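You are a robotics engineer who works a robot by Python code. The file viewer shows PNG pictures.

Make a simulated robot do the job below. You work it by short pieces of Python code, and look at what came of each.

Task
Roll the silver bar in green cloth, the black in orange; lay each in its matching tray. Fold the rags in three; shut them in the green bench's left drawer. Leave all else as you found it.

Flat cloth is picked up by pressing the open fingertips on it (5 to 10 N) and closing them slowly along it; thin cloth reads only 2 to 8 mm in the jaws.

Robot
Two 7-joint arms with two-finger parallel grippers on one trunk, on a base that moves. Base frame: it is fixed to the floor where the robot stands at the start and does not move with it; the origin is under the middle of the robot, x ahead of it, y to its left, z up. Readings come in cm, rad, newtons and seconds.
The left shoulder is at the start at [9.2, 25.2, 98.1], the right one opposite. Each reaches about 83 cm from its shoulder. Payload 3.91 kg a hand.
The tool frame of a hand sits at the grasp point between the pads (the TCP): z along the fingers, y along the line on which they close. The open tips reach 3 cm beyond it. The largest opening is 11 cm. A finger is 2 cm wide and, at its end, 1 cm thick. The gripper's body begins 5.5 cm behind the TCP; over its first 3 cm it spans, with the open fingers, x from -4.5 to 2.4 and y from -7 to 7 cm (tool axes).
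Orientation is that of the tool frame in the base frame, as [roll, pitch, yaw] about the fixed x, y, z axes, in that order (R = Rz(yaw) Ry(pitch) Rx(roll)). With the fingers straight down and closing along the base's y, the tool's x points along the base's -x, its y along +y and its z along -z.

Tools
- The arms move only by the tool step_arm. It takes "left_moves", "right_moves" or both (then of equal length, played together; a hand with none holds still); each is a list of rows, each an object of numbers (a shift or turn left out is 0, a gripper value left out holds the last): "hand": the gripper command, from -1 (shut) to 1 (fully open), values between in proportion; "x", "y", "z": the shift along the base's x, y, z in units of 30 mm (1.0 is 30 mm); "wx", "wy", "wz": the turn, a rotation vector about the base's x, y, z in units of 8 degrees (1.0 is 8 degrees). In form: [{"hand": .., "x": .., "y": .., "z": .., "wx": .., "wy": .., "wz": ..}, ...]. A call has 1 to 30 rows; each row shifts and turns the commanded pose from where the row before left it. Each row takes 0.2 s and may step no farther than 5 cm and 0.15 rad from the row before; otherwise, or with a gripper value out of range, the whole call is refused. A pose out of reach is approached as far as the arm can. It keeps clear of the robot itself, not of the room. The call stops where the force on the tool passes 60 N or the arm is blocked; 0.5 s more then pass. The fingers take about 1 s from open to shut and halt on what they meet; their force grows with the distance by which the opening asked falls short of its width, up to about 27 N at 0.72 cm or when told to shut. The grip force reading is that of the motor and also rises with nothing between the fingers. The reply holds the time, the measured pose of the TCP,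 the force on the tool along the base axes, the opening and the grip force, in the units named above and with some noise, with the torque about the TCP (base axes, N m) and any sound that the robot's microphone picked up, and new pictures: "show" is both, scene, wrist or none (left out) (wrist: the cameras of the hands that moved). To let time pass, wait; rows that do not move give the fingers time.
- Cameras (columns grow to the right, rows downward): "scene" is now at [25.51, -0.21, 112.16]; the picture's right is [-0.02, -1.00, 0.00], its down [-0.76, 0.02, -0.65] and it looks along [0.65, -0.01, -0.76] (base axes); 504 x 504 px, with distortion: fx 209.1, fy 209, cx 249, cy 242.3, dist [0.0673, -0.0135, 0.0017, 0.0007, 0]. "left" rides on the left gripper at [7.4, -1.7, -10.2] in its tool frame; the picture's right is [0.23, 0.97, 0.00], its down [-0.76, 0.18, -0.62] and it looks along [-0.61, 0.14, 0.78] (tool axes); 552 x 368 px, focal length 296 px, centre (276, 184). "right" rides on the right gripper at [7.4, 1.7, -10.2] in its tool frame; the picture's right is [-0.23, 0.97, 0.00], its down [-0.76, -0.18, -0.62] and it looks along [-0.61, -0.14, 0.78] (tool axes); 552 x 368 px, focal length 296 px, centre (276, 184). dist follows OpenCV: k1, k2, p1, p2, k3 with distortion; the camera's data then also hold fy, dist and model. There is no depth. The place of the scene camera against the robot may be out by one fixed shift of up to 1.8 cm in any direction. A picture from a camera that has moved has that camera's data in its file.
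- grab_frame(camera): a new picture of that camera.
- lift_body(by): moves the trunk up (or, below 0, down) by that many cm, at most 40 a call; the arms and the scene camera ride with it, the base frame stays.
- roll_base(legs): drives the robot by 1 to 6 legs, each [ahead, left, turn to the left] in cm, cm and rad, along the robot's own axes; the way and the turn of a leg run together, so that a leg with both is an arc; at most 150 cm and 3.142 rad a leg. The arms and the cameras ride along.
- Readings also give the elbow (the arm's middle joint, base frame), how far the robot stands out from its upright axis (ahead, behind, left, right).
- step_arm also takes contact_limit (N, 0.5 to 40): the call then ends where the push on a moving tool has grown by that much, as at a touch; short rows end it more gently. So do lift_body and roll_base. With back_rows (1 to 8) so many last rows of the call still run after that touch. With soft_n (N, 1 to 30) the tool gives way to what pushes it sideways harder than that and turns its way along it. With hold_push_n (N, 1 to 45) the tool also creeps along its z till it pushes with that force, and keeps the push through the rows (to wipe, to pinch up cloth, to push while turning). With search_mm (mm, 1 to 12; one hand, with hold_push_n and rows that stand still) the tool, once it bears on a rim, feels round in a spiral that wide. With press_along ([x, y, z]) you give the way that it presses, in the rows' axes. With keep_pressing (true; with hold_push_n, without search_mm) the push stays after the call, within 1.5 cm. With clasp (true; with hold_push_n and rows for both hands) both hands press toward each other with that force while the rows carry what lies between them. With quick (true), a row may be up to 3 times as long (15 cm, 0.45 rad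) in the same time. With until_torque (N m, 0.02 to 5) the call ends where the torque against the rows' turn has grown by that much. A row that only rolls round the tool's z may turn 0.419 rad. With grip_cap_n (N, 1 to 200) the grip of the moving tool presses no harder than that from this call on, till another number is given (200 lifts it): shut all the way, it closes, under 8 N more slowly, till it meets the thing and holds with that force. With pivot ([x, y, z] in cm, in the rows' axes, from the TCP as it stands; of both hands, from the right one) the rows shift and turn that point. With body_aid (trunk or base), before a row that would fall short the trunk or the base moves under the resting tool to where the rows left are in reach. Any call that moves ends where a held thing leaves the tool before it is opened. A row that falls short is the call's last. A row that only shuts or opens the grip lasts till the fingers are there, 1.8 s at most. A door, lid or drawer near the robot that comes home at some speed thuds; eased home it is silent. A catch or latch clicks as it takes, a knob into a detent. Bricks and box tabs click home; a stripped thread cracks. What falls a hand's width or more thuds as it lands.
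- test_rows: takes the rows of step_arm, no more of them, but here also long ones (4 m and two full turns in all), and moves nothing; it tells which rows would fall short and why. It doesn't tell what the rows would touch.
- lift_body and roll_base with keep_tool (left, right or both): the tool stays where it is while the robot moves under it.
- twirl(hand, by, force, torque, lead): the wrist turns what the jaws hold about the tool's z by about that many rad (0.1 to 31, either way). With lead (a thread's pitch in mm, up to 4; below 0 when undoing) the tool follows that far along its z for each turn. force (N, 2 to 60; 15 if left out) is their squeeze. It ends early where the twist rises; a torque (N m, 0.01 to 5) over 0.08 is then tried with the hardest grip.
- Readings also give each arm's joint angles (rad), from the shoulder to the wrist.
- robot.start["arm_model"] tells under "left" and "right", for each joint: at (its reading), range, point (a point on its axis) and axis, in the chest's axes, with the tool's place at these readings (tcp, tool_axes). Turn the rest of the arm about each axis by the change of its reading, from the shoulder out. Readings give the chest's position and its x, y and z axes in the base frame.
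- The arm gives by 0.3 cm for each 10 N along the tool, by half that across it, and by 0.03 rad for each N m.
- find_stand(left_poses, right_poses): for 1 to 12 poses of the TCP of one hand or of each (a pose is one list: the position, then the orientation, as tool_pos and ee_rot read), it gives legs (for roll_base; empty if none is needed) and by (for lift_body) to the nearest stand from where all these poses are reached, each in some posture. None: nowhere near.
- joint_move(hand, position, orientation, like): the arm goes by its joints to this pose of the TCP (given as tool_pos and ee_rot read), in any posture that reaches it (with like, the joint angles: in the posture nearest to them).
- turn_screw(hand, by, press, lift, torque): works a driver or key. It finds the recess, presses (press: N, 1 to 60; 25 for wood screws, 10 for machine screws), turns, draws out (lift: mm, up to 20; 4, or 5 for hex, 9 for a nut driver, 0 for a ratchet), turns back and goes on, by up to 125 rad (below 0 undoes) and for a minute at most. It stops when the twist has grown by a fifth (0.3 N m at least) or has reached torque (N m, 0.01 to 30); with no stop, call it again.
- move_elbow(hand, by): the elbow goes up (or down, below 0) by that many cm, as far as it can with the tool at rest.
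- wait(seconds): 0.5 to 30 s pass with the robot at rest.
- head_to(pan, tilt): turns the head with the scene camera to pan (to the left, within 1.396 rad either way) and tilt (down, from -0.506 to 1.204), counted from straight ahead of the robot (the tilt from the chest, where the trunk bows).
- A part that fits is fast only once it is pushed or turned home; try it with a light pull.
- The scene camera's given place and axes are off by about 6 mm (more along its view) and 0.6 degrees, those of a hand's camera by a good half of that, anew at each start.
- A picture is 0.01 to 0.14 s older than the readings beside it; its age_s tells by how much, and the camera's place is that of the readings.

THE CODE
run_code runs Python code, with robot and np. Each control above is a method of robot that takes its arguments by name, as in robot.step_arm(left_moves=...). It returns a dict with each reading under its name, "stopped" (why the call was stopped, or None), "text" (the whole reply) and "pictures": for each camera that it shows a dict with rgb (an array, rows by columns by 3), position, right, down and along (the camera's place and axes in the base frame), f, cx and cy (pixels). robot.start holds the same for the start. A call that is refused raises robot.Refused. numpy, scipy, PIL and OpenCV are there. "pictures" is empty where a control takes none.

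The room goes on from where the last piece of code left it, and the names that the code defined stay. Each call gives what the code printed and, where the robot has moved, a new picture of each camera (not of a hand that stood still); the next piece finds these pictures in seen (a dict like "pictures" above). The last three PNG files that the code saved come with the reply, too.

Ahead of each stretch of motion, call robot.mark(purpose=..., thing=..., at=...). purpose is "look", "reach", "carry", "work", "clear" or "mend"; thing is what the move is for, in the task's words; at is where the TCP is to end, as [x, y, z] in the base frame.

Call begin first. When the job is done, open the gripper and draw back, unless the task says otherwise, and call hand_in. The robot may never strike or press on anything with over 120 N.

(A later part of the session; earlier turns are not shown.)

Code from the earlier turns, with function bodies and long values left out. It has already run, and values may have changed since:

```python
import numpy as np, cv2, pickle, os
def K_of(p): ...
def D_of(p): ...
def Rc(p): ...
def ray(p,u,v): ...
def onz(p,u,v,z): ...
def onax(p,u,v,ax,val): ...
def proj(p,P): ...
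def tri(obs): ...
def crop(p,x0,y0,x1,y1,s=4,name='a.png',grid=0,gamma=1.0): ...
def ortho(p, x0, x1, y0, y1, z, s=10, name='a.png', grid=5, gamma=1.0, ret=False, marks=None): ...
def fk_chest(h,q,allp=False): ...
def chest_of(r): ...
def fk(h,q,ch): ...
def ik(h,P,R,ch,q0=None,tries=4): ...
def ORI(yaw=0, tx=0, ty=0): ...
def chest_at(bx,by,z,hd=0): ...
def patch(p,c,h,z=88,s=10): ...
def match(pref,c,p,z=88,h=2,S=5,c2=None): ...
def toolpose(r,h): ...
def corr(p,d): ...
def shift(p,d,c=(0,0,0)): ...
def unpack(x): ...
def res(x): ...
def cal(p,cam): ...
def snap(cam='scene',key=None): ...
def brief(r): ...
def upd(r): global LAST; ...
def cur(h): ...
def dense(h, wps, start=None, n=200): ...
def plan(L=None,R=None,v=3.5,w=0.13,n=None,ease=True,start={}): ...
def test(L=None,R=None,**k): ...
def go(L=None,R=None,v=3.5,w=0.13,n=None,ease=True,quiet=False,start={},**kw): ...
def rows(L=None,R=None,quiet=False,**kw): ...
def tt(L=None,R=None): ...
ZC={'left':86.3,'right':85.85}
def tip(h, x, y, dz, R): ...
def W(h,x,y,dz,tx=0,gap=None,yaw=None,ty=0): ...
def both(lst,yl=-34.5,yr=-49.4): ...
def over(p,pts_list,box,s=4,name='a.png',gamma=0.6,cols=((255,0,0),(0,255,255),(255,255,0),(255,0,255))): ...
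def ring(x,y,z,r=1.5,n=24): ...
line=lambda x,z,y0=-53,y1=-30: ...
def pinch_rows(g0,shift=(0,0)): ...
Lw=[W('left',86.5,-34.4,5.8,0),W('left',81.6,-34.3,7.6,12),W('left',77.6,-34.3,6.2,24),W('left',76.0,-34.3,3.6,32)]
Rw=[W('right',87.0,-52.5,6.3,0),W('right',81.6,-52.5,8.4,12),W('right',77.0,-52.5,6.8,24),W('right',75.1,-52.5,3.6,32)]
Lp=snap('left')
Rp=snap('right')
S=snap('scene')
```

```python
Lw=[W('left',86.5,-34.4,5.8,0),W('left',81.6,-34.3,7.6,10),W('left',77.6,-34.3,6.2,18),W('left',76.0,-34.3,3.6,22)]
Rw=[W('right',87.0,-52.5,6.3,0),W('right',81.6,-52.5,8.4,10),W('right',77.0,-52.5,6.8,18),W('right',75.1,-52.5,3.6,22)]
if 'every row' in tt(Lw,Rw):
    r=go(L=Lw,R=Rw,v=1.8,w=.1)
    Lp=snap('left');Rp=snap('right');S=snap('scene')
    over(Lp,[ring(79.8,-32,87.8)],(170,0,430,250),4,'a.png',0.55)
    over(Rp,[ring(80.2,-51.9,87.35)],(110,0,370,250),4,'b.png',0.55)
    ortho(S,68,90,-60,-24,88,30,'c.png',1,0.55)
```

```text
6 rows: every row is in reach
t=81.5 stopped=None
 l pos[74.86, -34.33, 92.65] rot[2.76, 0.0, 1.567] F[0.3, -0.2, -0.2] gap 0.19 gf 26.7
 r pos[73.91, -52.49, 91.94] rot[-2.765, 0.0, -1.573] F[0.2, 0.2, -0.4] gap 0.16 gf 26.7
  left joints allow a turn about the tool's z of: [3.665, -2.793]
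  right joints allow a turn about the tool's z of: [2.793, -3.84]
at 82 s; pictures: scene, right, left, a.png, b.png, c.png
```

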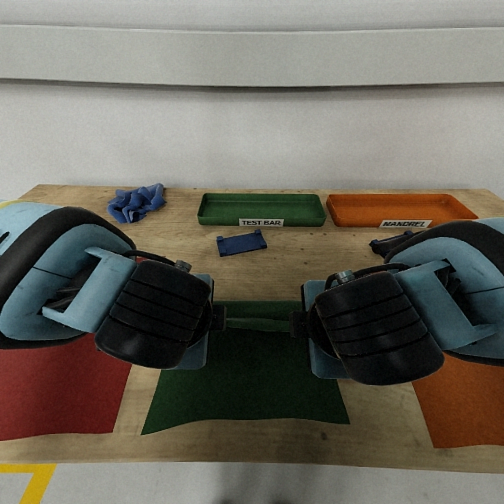

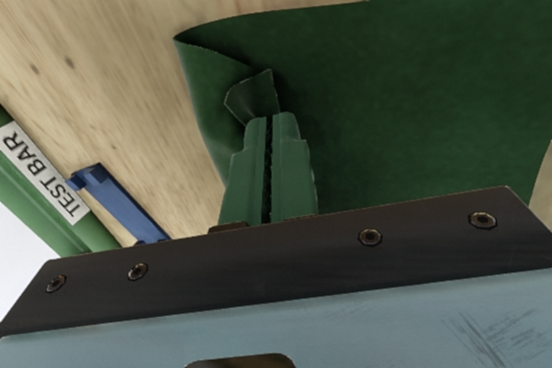

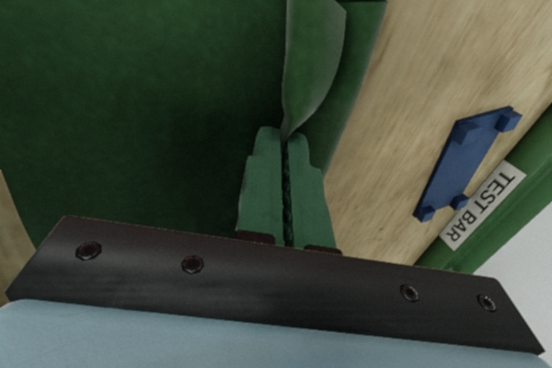

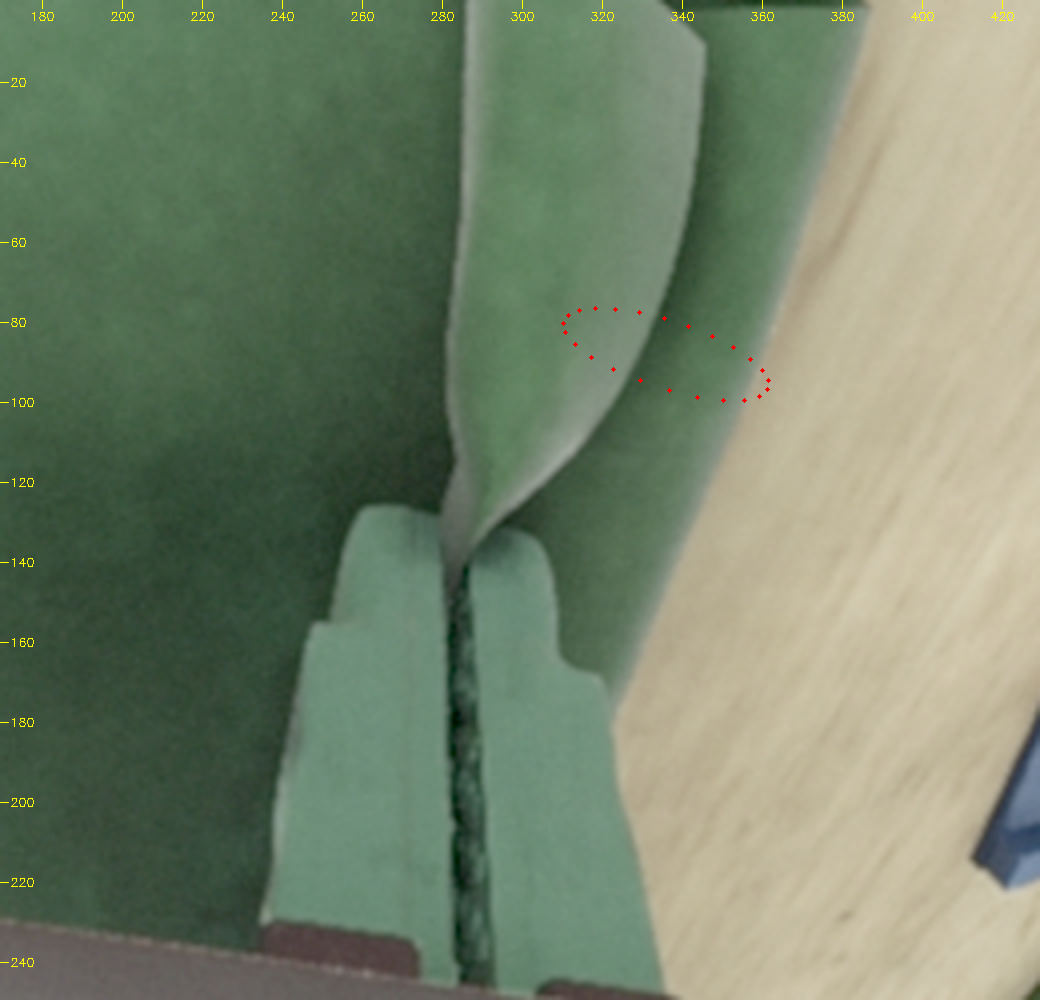

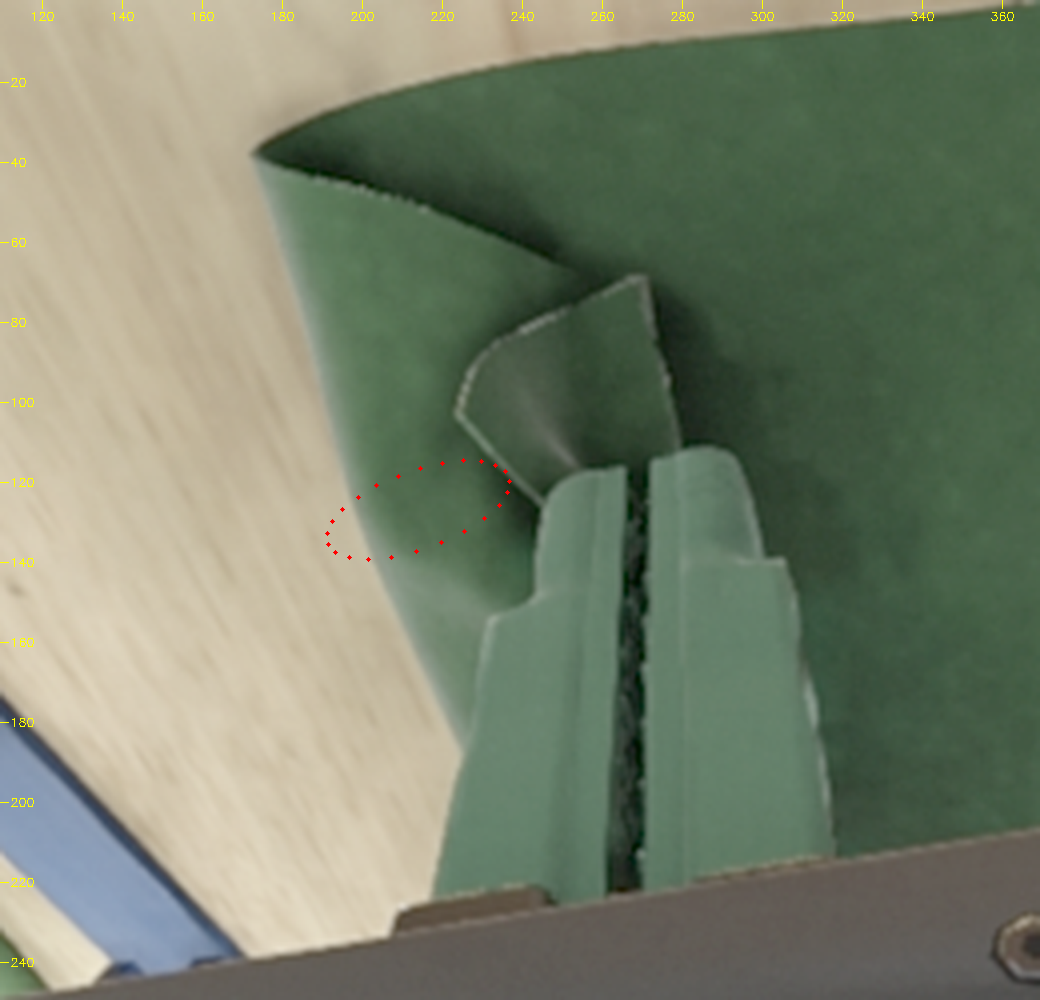

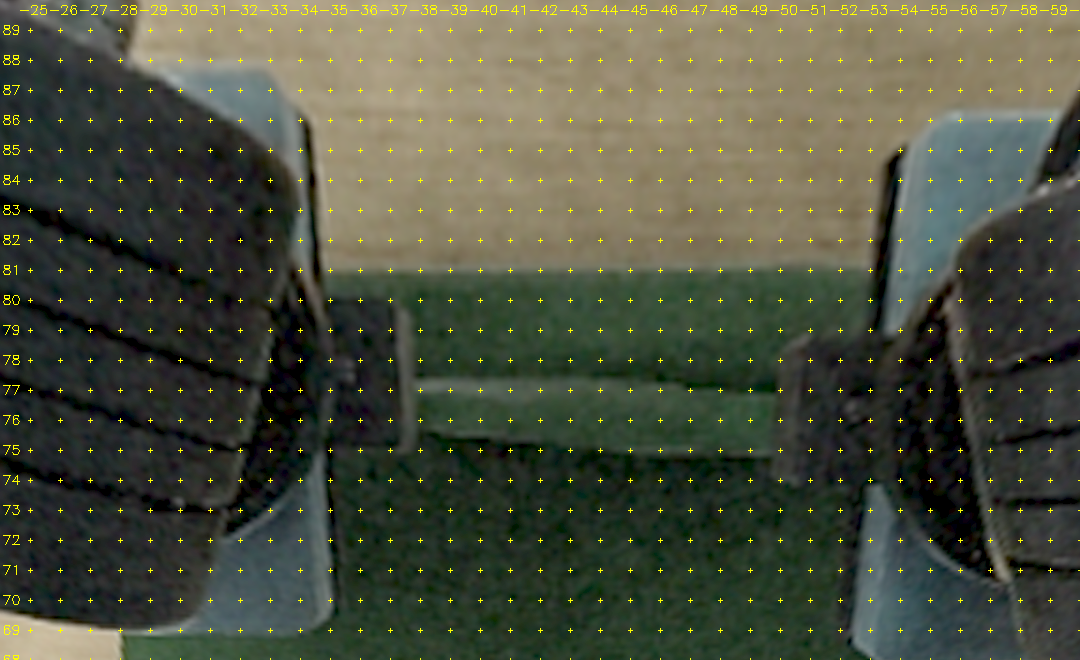

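```python
robot.mark(purpose="work",thing="green cloth",at=[75.5,-52.5,89.5])
Lw=[W('left',75.9,-34.3,1.9,16),W('left',76.4,-34.3,0.7,12)]
Rw=[W('right',75.3,-52.5,1.9,16),W('right',76.1,-52.5,0.7,12)]
if 'every row' in tt(Lw,Rw):
    r=go(L=Lw,R=Rw,v=1.3,w=.1,quiet=True)
    op=[dict(gap=1.3,x=-.5,z=.05),dict(gap=2.4,x=-.55,z=.1),{}]
    r=rows(L=op,R=op,quiet=True)
    Lw=[W('left',75.2,-34.4,4.0,10,2.4),W('left',77.5,-34.7,5.8,5,1.4),W('left',81.2,-35,4.6,0,0.9)]
    Rw=[W('right',74.9,-52.3,4.0,10,2.4),W('right',77.5,-50.7,5.8,5,1.4),W('right',81.2,-49,4.6,0,0.9)]
    r=go(L=Lw,R=Rw,v=1.8,w=.1)
    Lp=snap('left');Rp=snap('right');S=snap('scene')
    crop(S,150,260,350,380,7,'a.png',20,0.5)
    ortho(S,68,90,-60,-24,88,30,'c.png',1,0.55)
```

```text
2 rows: every row is in reach
t=86.9 stopped=None
 l pos[81.19, -35.05, 93.9] rot[3.14, -0.002, 1.574] F[-0.3, -0.1, 0.0] gap 1.03 gf 0.0
 r pos[81.18, -48.97, 93.42] rot[3.14, 0.0, -1.569] F[0.1, 0.2, -0.1] gap 0.92 gf 0.1
  left joints allow a turn about the tool's z of: [2.793, -2.967]
  right joints allow a turn about the tool's z of: [3.142, -2.793]
at 87 s; pictures: scene, right, left, a.png, c.png
```

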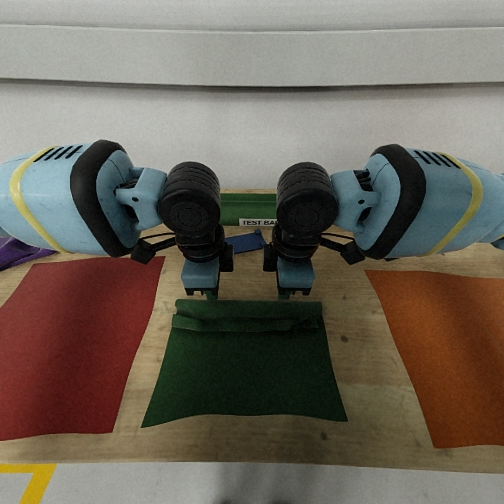

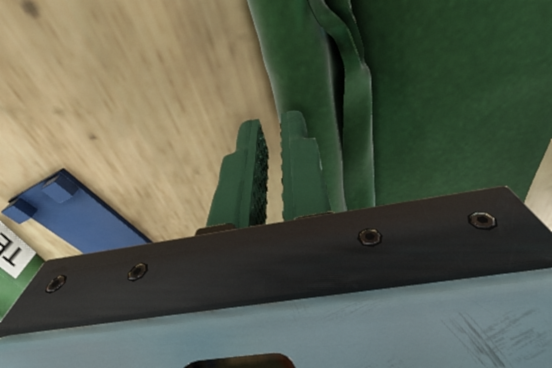

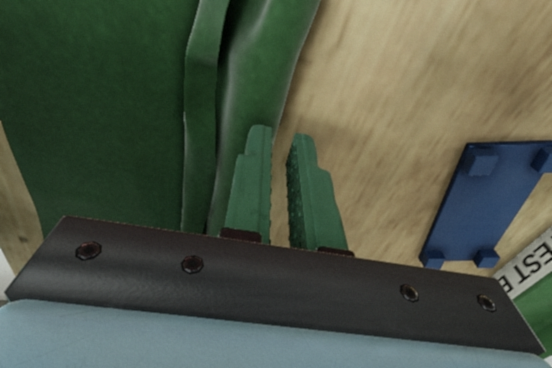

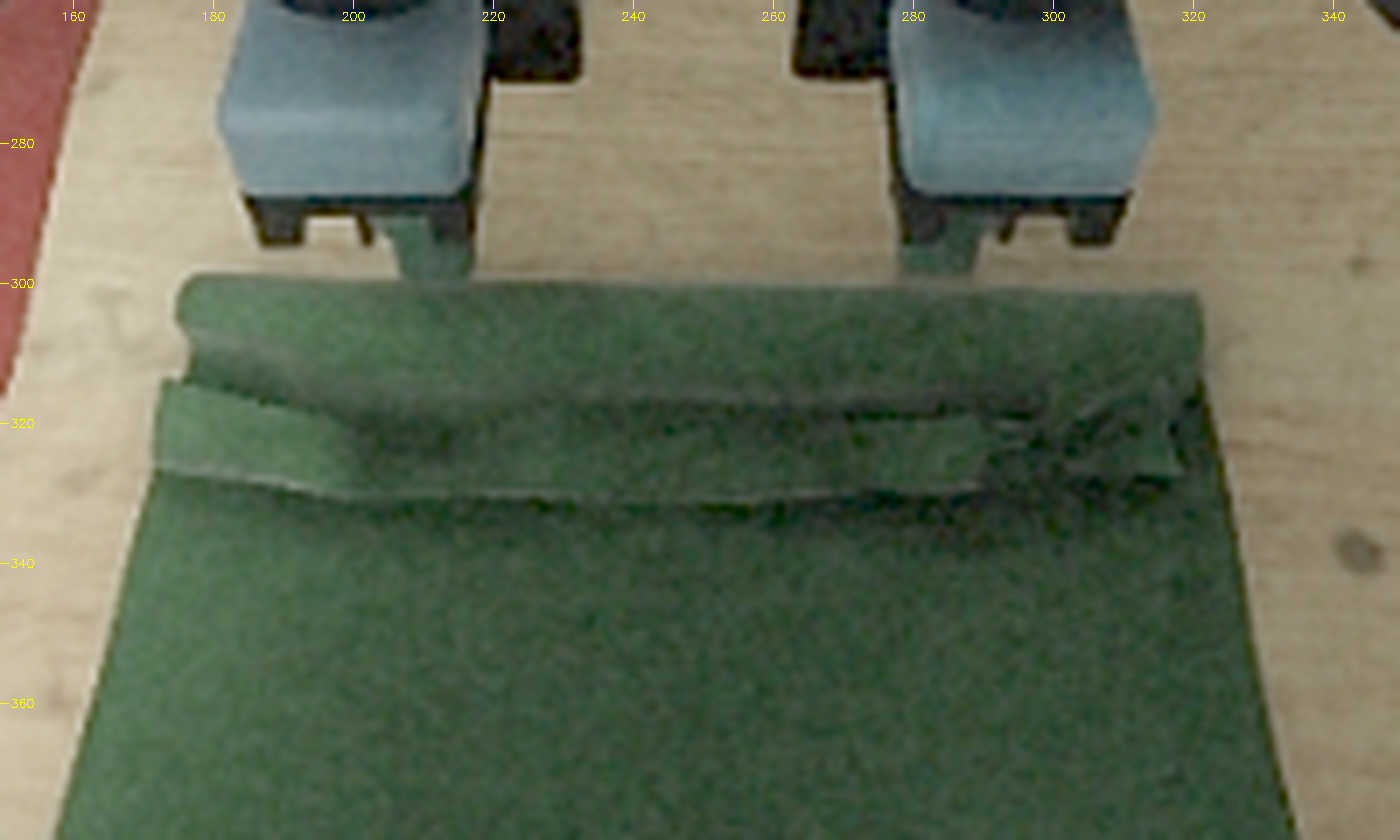

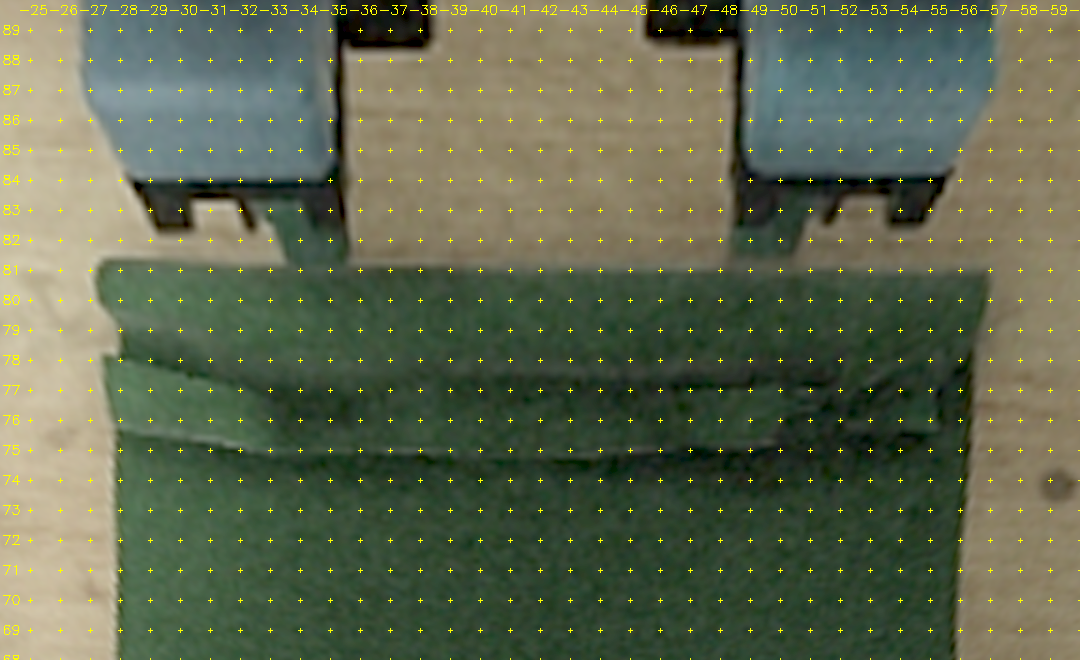

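```python
robot.mark(purpose="work",thing="silver bar in green cloth",at=[75,-49,92.2])
r=go(**both([(81.1,3.45,0)],-35,-49),v=1.2,quiet=True)
def stroke_rows(d,n=9):
    wt=np.ones(n);wt[0]=wt[-1]=.4;wt[1]=wt[-2]=.8
    return [dict(x=d*w_/wt.sum()) for w_ in wt]
st_=[{},{},{}]+stroke_rows(-6.2,10)
r=rows(L=st_,R=st_,hold_push_n=4)
Lp=snap('left');Rp=snap('right');S=snap('scene')
ortho(S,62,86,-60,-24,88,30,'c.png',1,0.55)
```

```text
t=90.8 stopped=None
 l pos[75.0, -35.07, 92.39] rot[3.135, 0.0, 1.566] F[0.8, 0.2, 4.6] gap 1.00 gf 0.2
 r pos[74.89, -48.99, 91.89] rot[-3.138, 0.0, -1.571] F[1.5, 0.0, 4.2] gap 0.95 gf 0.8
  left joints allow a turn about the tool's z of: [2.967, -2.967]
  right joints allow a turn about the tool's z of: [2.967, -2.967]
at 91 s; pictures: scene, right, left, c.png
```

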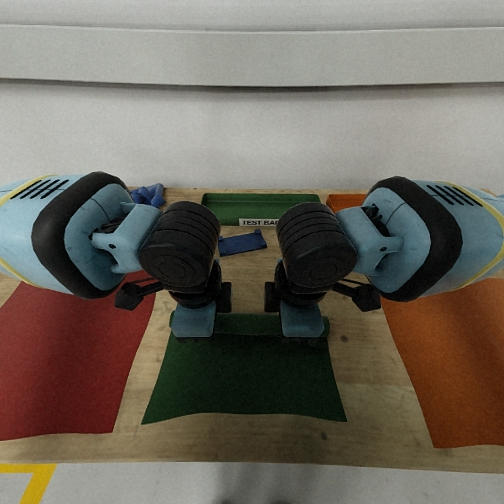

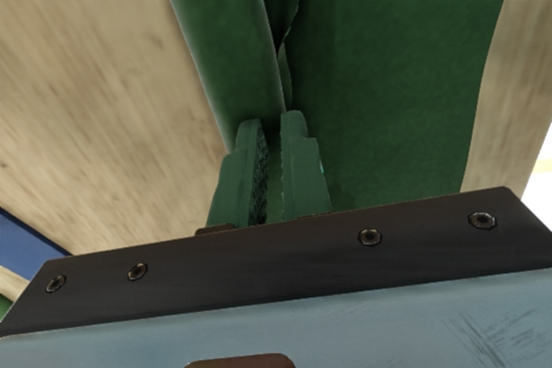

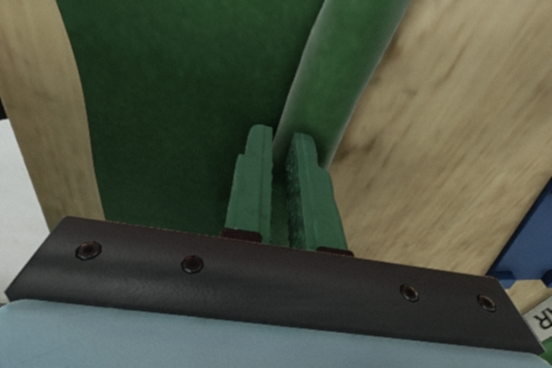

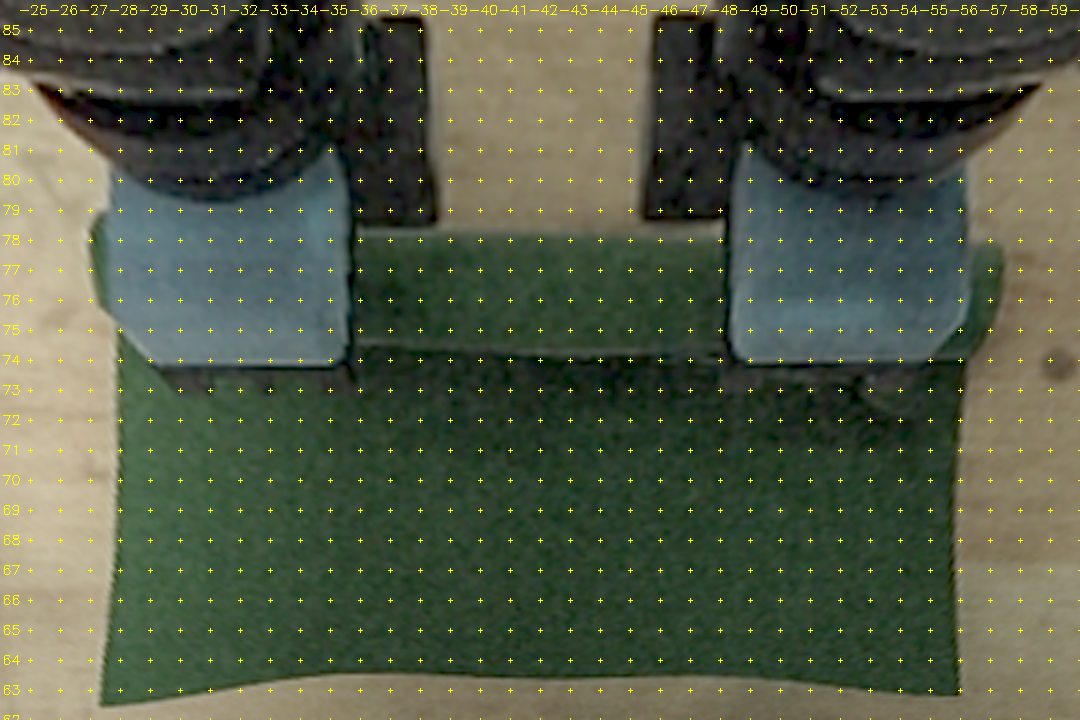

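```python
def rollx(S,y,rad=1.75,x0=96,x1=58):
    xs=np.arange(x0,x1,-.05);uv=proj(S,np.stack([xs,np.full_like(xs,y),np.full_like(xs,86.1+rad)],1)).astype(np.float32)
    c=cv2.remap(cv2.GaussianBlur(S['rgb'],(5,1),0),uv[None,:,0],uv[None,:,1],cv2.INTER_LINEAR)[0].astype(float)
    g=(c[:,0]-c[:,1])/(c.sum(1)+1);g=cv2.GaussianBlur(g[None],(7,1),0)[0];lum=c.sum(1)
    return xs,g,lum
def far_green(S,y=-42,rad=1.75,x0=86):
    xs,g,lum=rollx(S,y,rad,x0);i=np.argmax((g<-0.01)&(lum<260));xe=xs[i]
    el=np.arctan2(S['position'][2]-86.1-rad,abs(xe-S['position'][0]));return xe-rad/np.sin(el)
print(far_green(S))
def back_stroke(xc,yl,yr,top=3.3):
    xl=cur('left')[0][0]
    return go(**both([(xl+.3,top+.8,0),(xc+1.3,top+1.0,0),(xc+1.8,top+.35,0)],yl,yr),v=1.6,quiet=True)
robot.mark(purpose="work",thing="silver bar in green cloth",at=[71.8,-49,92.2])
r=back_stroke(76.3,-35,-49);brief(r)
S=snap('scene');print(far_green(S));ortho(S,62,86,-60,-24,88,30,'c.png',1,0.55)
```

```text
76.40069114285279
t=92.2 stopped=None
 l pos[77.97, -34.94, 92.74] rot[-3.136, 0.0, 1.573] F[-0.3, 0.1, -0.1] gap 0.97 gf 0.1
 r pos[78.14, -49.05, 92.27] rot[3.14, 0.0, -1.569] F[0.2, 0.3, -0.1] gap 0.92 gf 0.0
  left joints allow a turn about the tool's z of: [2.967, -2.967]
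  right joints allow a turn about the tool's z of: [2.967, -2.967]
81.29444081744275
at 92 s; pictures: scene, right, left, c.png
```

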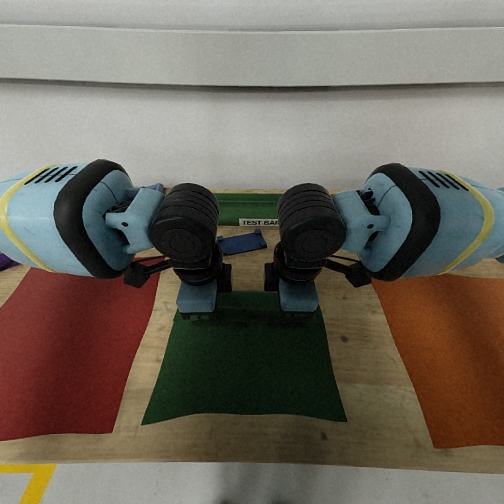

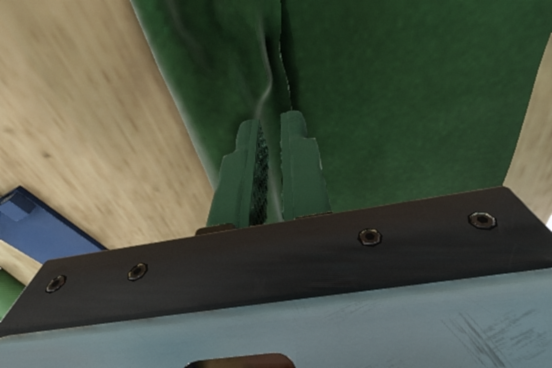

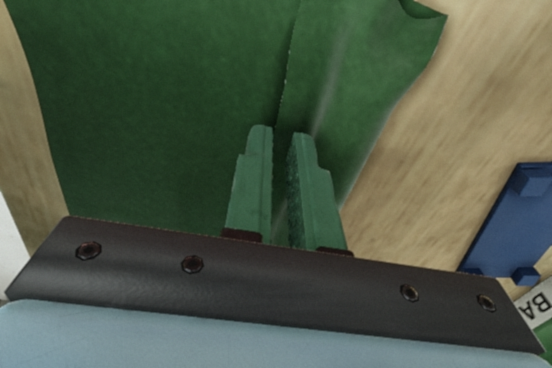

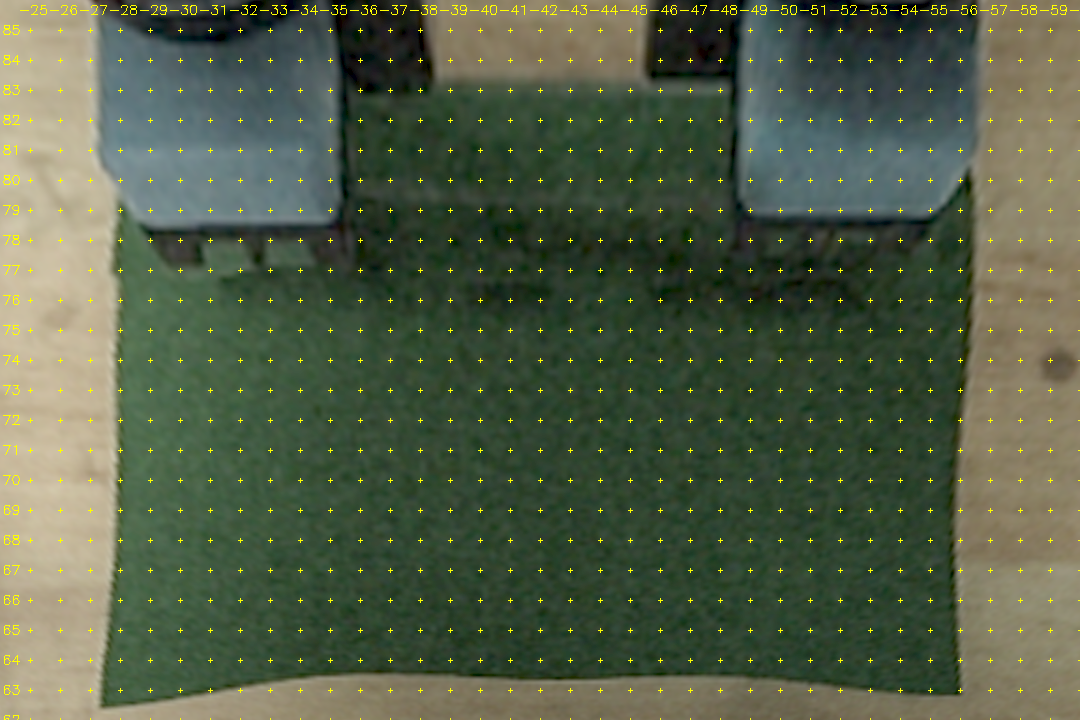

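```python
S=snap('scene');print(far_green(S));Lp=snap('left');Rp=snap('right')
ortho(Lp,70,88,-42,-24,87,45,'a.png',1,0.55)
ortho(Rp,70,88,-60,-42,86.5,45,'b.png',1,0.55)
```

```text
81.34327836093048
at 92 s; pictures: a.png, b.png
```

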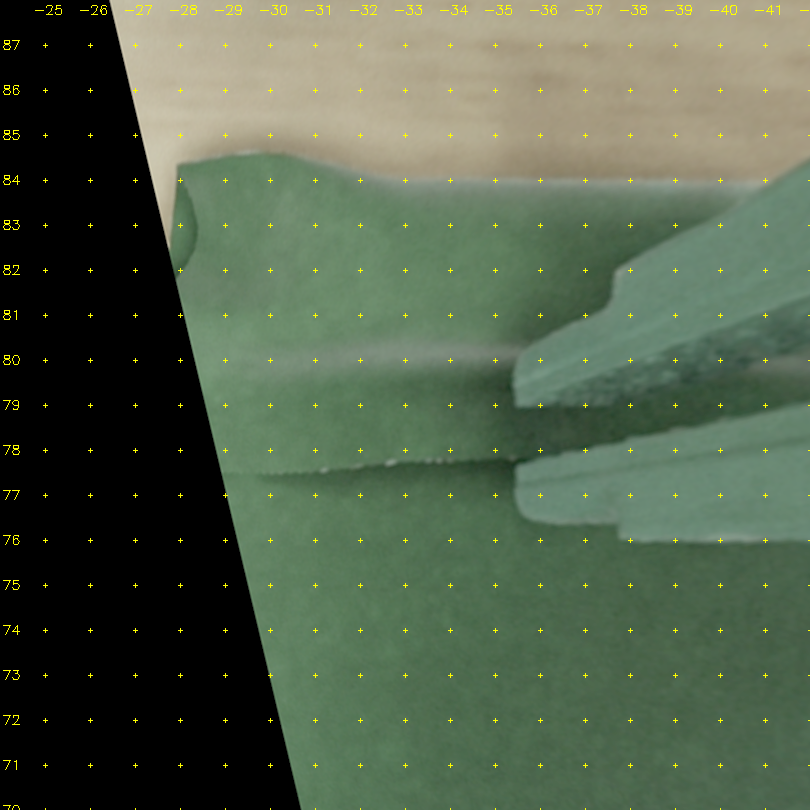

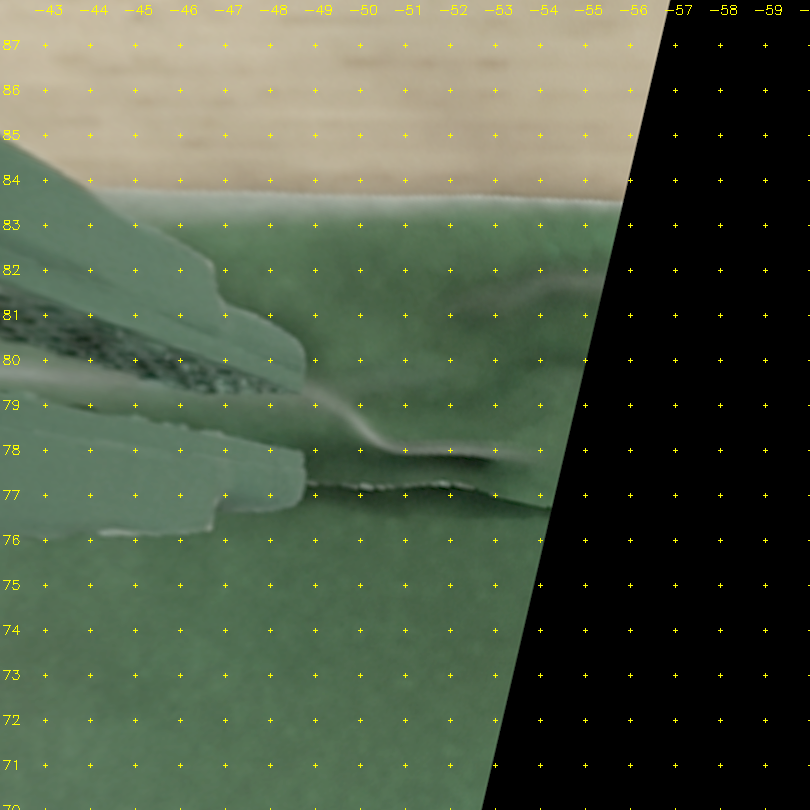

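```python
YL,YR=-35.5,-48.5
robot.mark(purpose="work",thing="silver bar in green cloth",at=[77.1,YR,92.1])
Lw=[W('left',79,-35.2,4.4,0,1.3),W('left',82.6,YL,4.3,0),W('left',83.3,YL,3.4,0)]
Rw=[W('right',79,-48.8,4.4,0,1.3),W('right',82.2,YR,4.3,0),W('right',82.9,YR,3.4,0)]
r=go(L=Lw,R=Rw,v=1.6,quiet=True)
st_=[{},{},{}]+stroke_rows(-5.9,10)
r=rows(L=st_,R=st_,hold_push_n=4,keep_pressing=True)
S=snap('scene');print(far_green(S));ortho(S,62,86,-60,-24,88,30,'c.png',1,0.55)
```

```text
t=96.9 stopped=None
 l pos[77.45, -35.49, 92.3] rot[3.141, 0.0, 1.574] F[0.6, 0.3, 4.9] gap 1.30 gf 0.6
 r pos[77.02, -48.48, 91.86] rot[-3.138, 0.001, -1.569] F[0.3, 0.1, 4.6] gap 1.32 gf 0.2
  left joints allow a turn about the tool's z of: [2.967, -2.967]
  right joints allow a turn about the tool's z of: [2.967, -2.967]
78.60485039951905
at 97 s; pictures: scene, right, left, c.png
```

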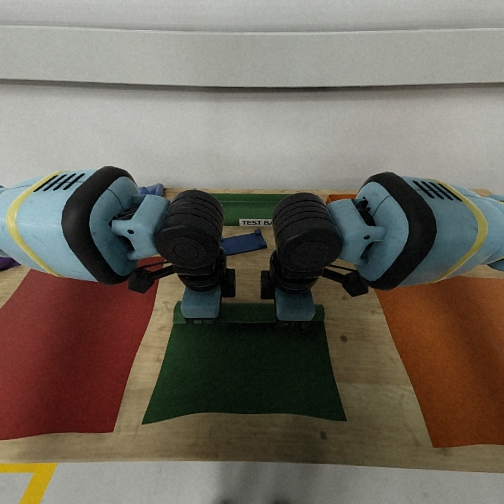

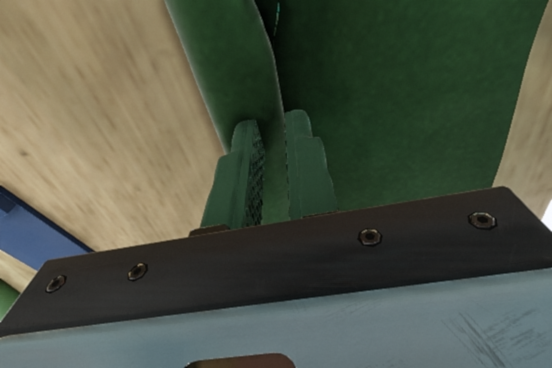

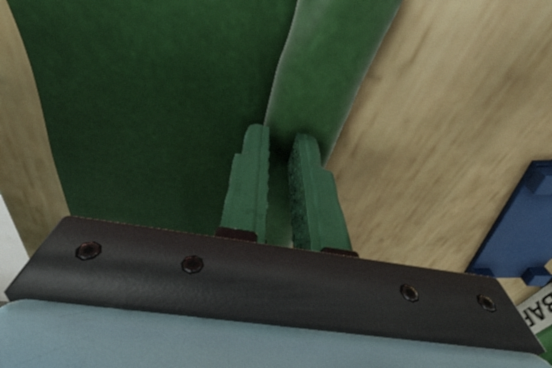

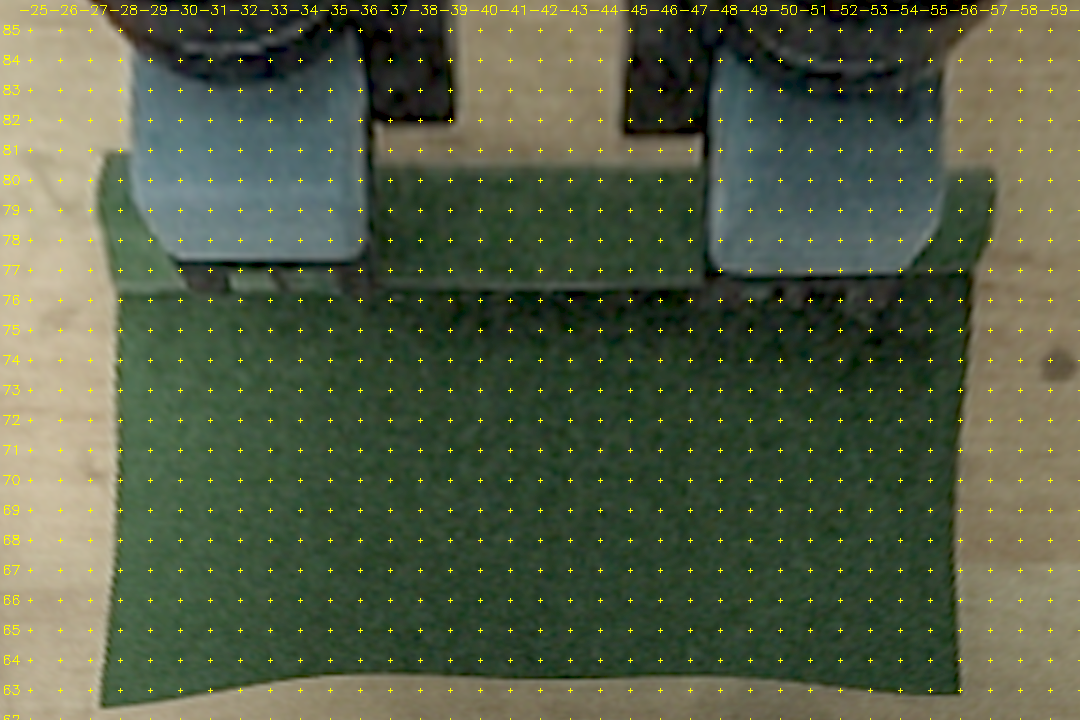

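```python
def H(h,x): return {('L' if h=='left' else 'R'):x}
def step_to(h,xc,y,top,lead=1.9,quiet=True):
    # lift the fingertips and hover where the next stroke starts
    x0=cur(h)[0][0];x1=xc+lead
    if abs(x1-x0)<1: w_=[W(h,x1,y,top+.7,0)]
    else: w_=[W(h,x0+.1*(x1-x0),y,top+.8,0),W(h,x1,y,top+.7,0)]
    return go(**H(h,w_),v=1.6,quiet=quiet)
def land(h,top,N=4):
    z=cur(h)[0][2]-3-ZC[h];dz=top+.05-z
    return rows(**H(h,[dict(z=dz*.6),dict(z=dz*.25),{},{},{}]),hold_push_n=N,keep_pressing=True,quiet=True)
def stroke(h,d,N=4):
    return rows(**H(h,stroke_rows(d,9)),hold_push_n=N,keep_pressing=True,quiet=True)
def tipz(h): return cur(h)[0][2]-3-ZC[h]
xc=78.6;top=3.05
robot.mark(purpose="work",thing="silver bar in green cloth",at=[74,YR,92.1])
step_to('right',xc,YR,top);r=land('right',top);brief(r)
step_to('left',xc-3.2,YL,top+.3)
r=stroke('right',-6.4);brief(r)
S=snap('scene');print(far_green(S),tipz('right'));ortho(S,60,84,-60,-24,88,30,'c.png',1,0.55)
```

```text
t=99.4 stopped=None
 l pos[77.46, -35.49, 92.3] rot[3.141, 0.0, 1.574] F[0.8, 0.3, 4.8] gap 1.30 gf 0.8
 r pos[80.42, -48.58, 91.85] rot[3.14, 0.0, -1.569] F[0.2, 0.1, 4.0] gap 1.32 gf 0.2
  right joints allow a turn about the tool's z of: [3.142, -2.793]
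t=102.7 stopped=None
 l pos[77.29, -35.44, 93.23] rot[-3.14, 0.0, 1.566] F[0.2, 0.1, -0.5] gap 1.27 gf 0.0
 r pos[74.09, -48.53, 91.87] rot[3.142, 0.0, -1.569] F[0.3, 0.9, 2.8] gap 1.32 gf 0.1
  right joints allow a turn about the tool's z of: [2.967, -3.142]
75.86189847831605 3.0200000000000102
at 103 s; pictures: scene, right, left, c.png
```

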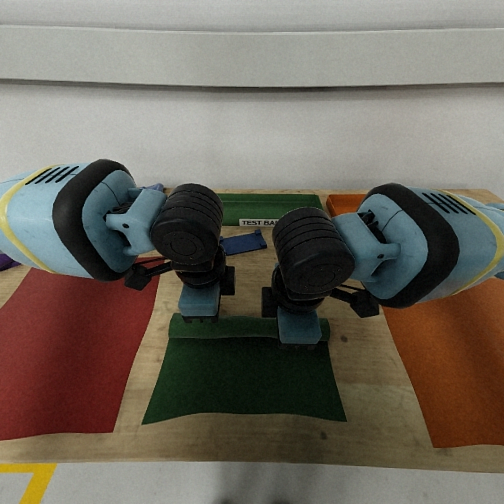

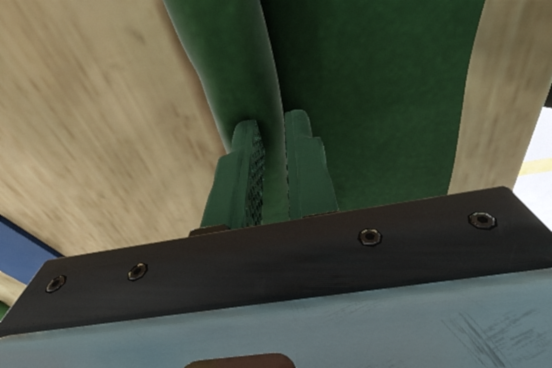

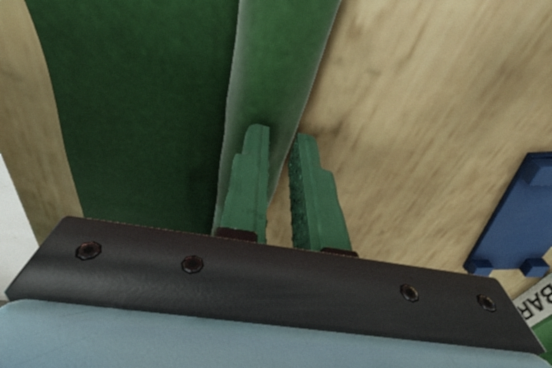

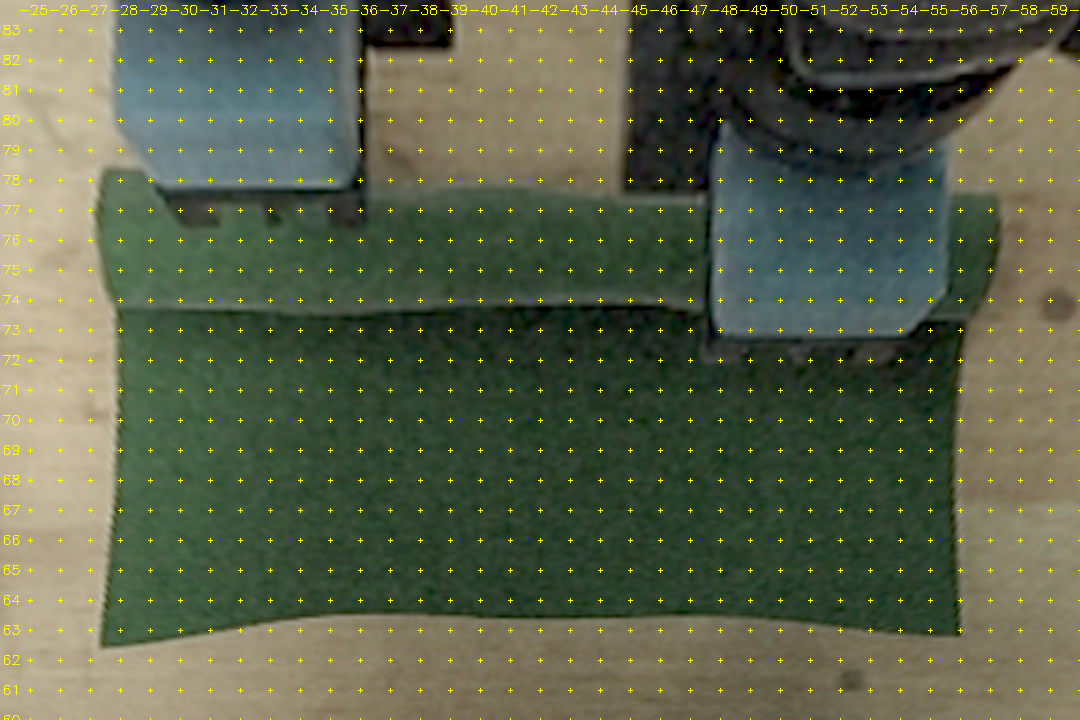

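```python
xc=75.5;top=3.05
YY={'left':YL,'right':YR}
for a,b in(('left','right'),('right','left')):
    robot.mark(purpose="work",thing="silver bar in green cloth",at=[xc-4.5,YY[a],92.2])
    r=land(a,top);top=max(top,tipz(a))
    if r[a+'_wrist_force'][2]<2: brief(r);break
    step_to(b,xc-3.2,YY[b],top+.3)
    t=tt(**H(a,[(cur(a)[0]+[-6.4,0,0],)]))
    if 'every row' not in t:break
    r=stroke(a,-6.4);xc-=3.15;top=max(top,tipz(a))
    S=snap('scene');print(a,xc,far_green(S),tipz(a),r[a+'_wrist_force'])
ortho(S,56,80,-60,-24,88,30,'c.png',1,0.55)
```

```text
2 rows: every row is in reach
left 72.35 72.96418926302299 2.980000000000004 [-0.2, 0.8, 2.1]
2 rows: every row is in reach
right 69.19999999999999 69.71326323609202 3.0600000000000023 [0.3, 0.1, 5.3]
at 112 s; pictures: scene, right, left, c.png
```

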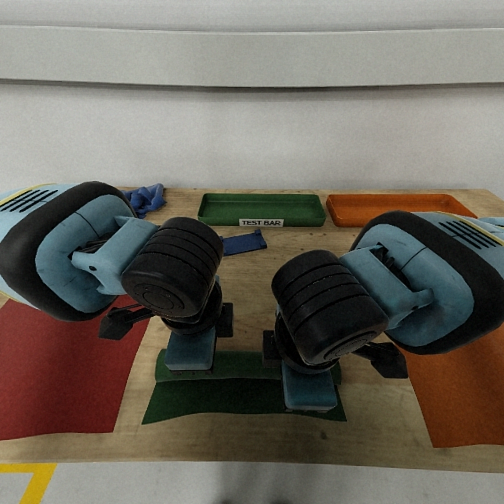

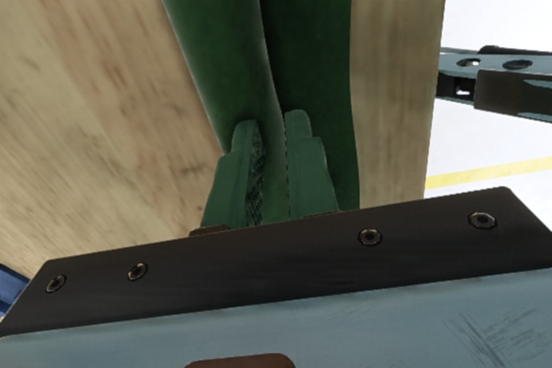

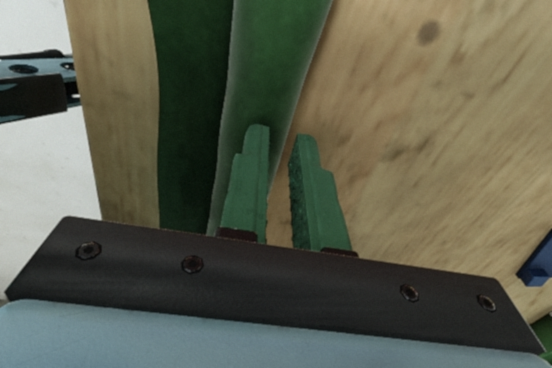

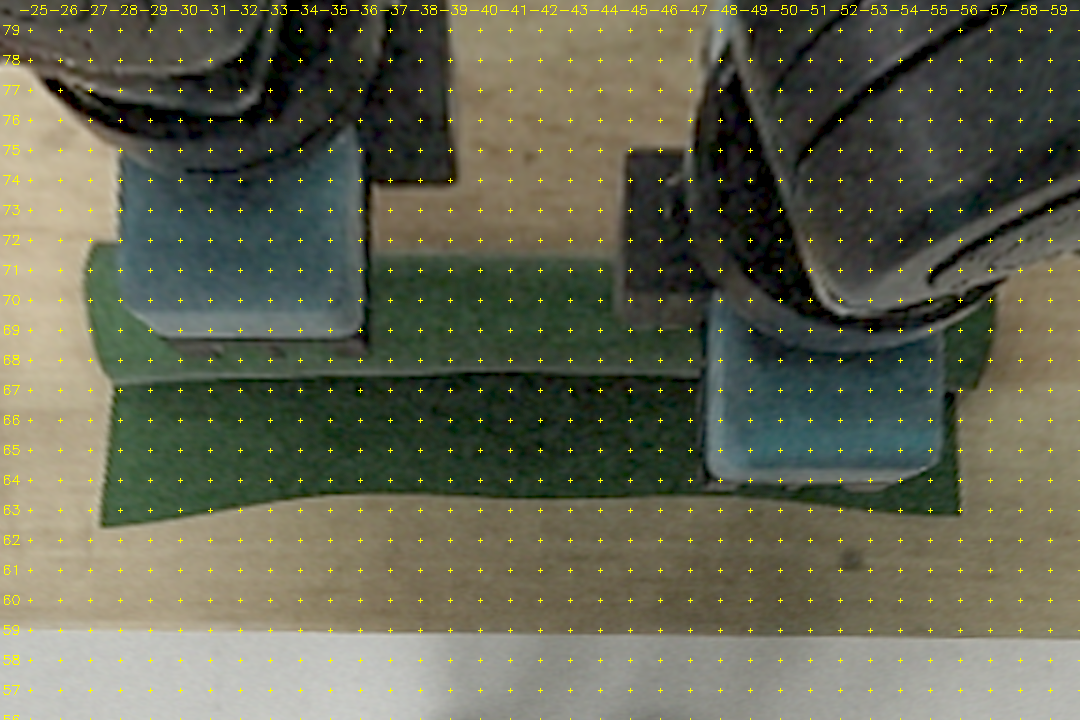

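```python
xc=69.3;top=3.1
robot.mark(purpose="work",thing="silver bar in green cloth",at=[64.6,YL,92.4])
t=tt(L=[W('left',71.2,YL,3.1),W('left',64.4,YL,3.1)]);t2=tt(R=[W('right',68,YR,4.5),W('right',66.6,YR,4.6,-15),W('right',65.8,YR,1.2,-15)])
if 'every row' in t and 'every row' in t2:
    r=land('left',top);brief(r)
    r=go(R=[W('right',67.8,YR,4.3,-3,1.6),W('right',66.8,YR,5.2,-15,5.4)],v=1.5,quiet=True)
    r=stroke('left',-6.6);brief(r)
    S=snap('scene');Rp=snap('right');ortho(Rp,56,76,-60,-42,87.5,45,'b.png',1,0.55)
    ortho(S,56,80,-60,-24,88,30,'c.png',1,0.55)
```

```text
3 rows: every row is in reach
3 rows: every row is in reach
t=113.3 stopped=None
 l pos[71.09, -35.49, 92.31] rot[-3.14, -0.002, 1.573] F[0.2, 1.1, 5.8] gap 1.30 gf 0.1
 r pos[67.75, -48.48, 91.92] rot[3.136, -0.002, -1.572] F[0.1, -0.1, 2.7] gap 1.32 gf 0.1
  left joints allow a turn about the tool's z of: [3.142, -2.793]
t=116.5 stopped=None
 l pos[64.52, -35.54, 92.32] rot[3.14, -0.002, 1.572] F[0.2, 0.3, 2.0] gap 1.27 gf 0.0
 r pos[67.63, -48.56, 93.87] rot[2.875, 0.0, -1.576] F[0.1, 0.1, -0.4] gap 5.43 gf 0.1
  left joints allow a turn about the tool's z of: [3.491, -2.618]
at 117 s; pictures: scene, right, left, b.png, c.png
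```

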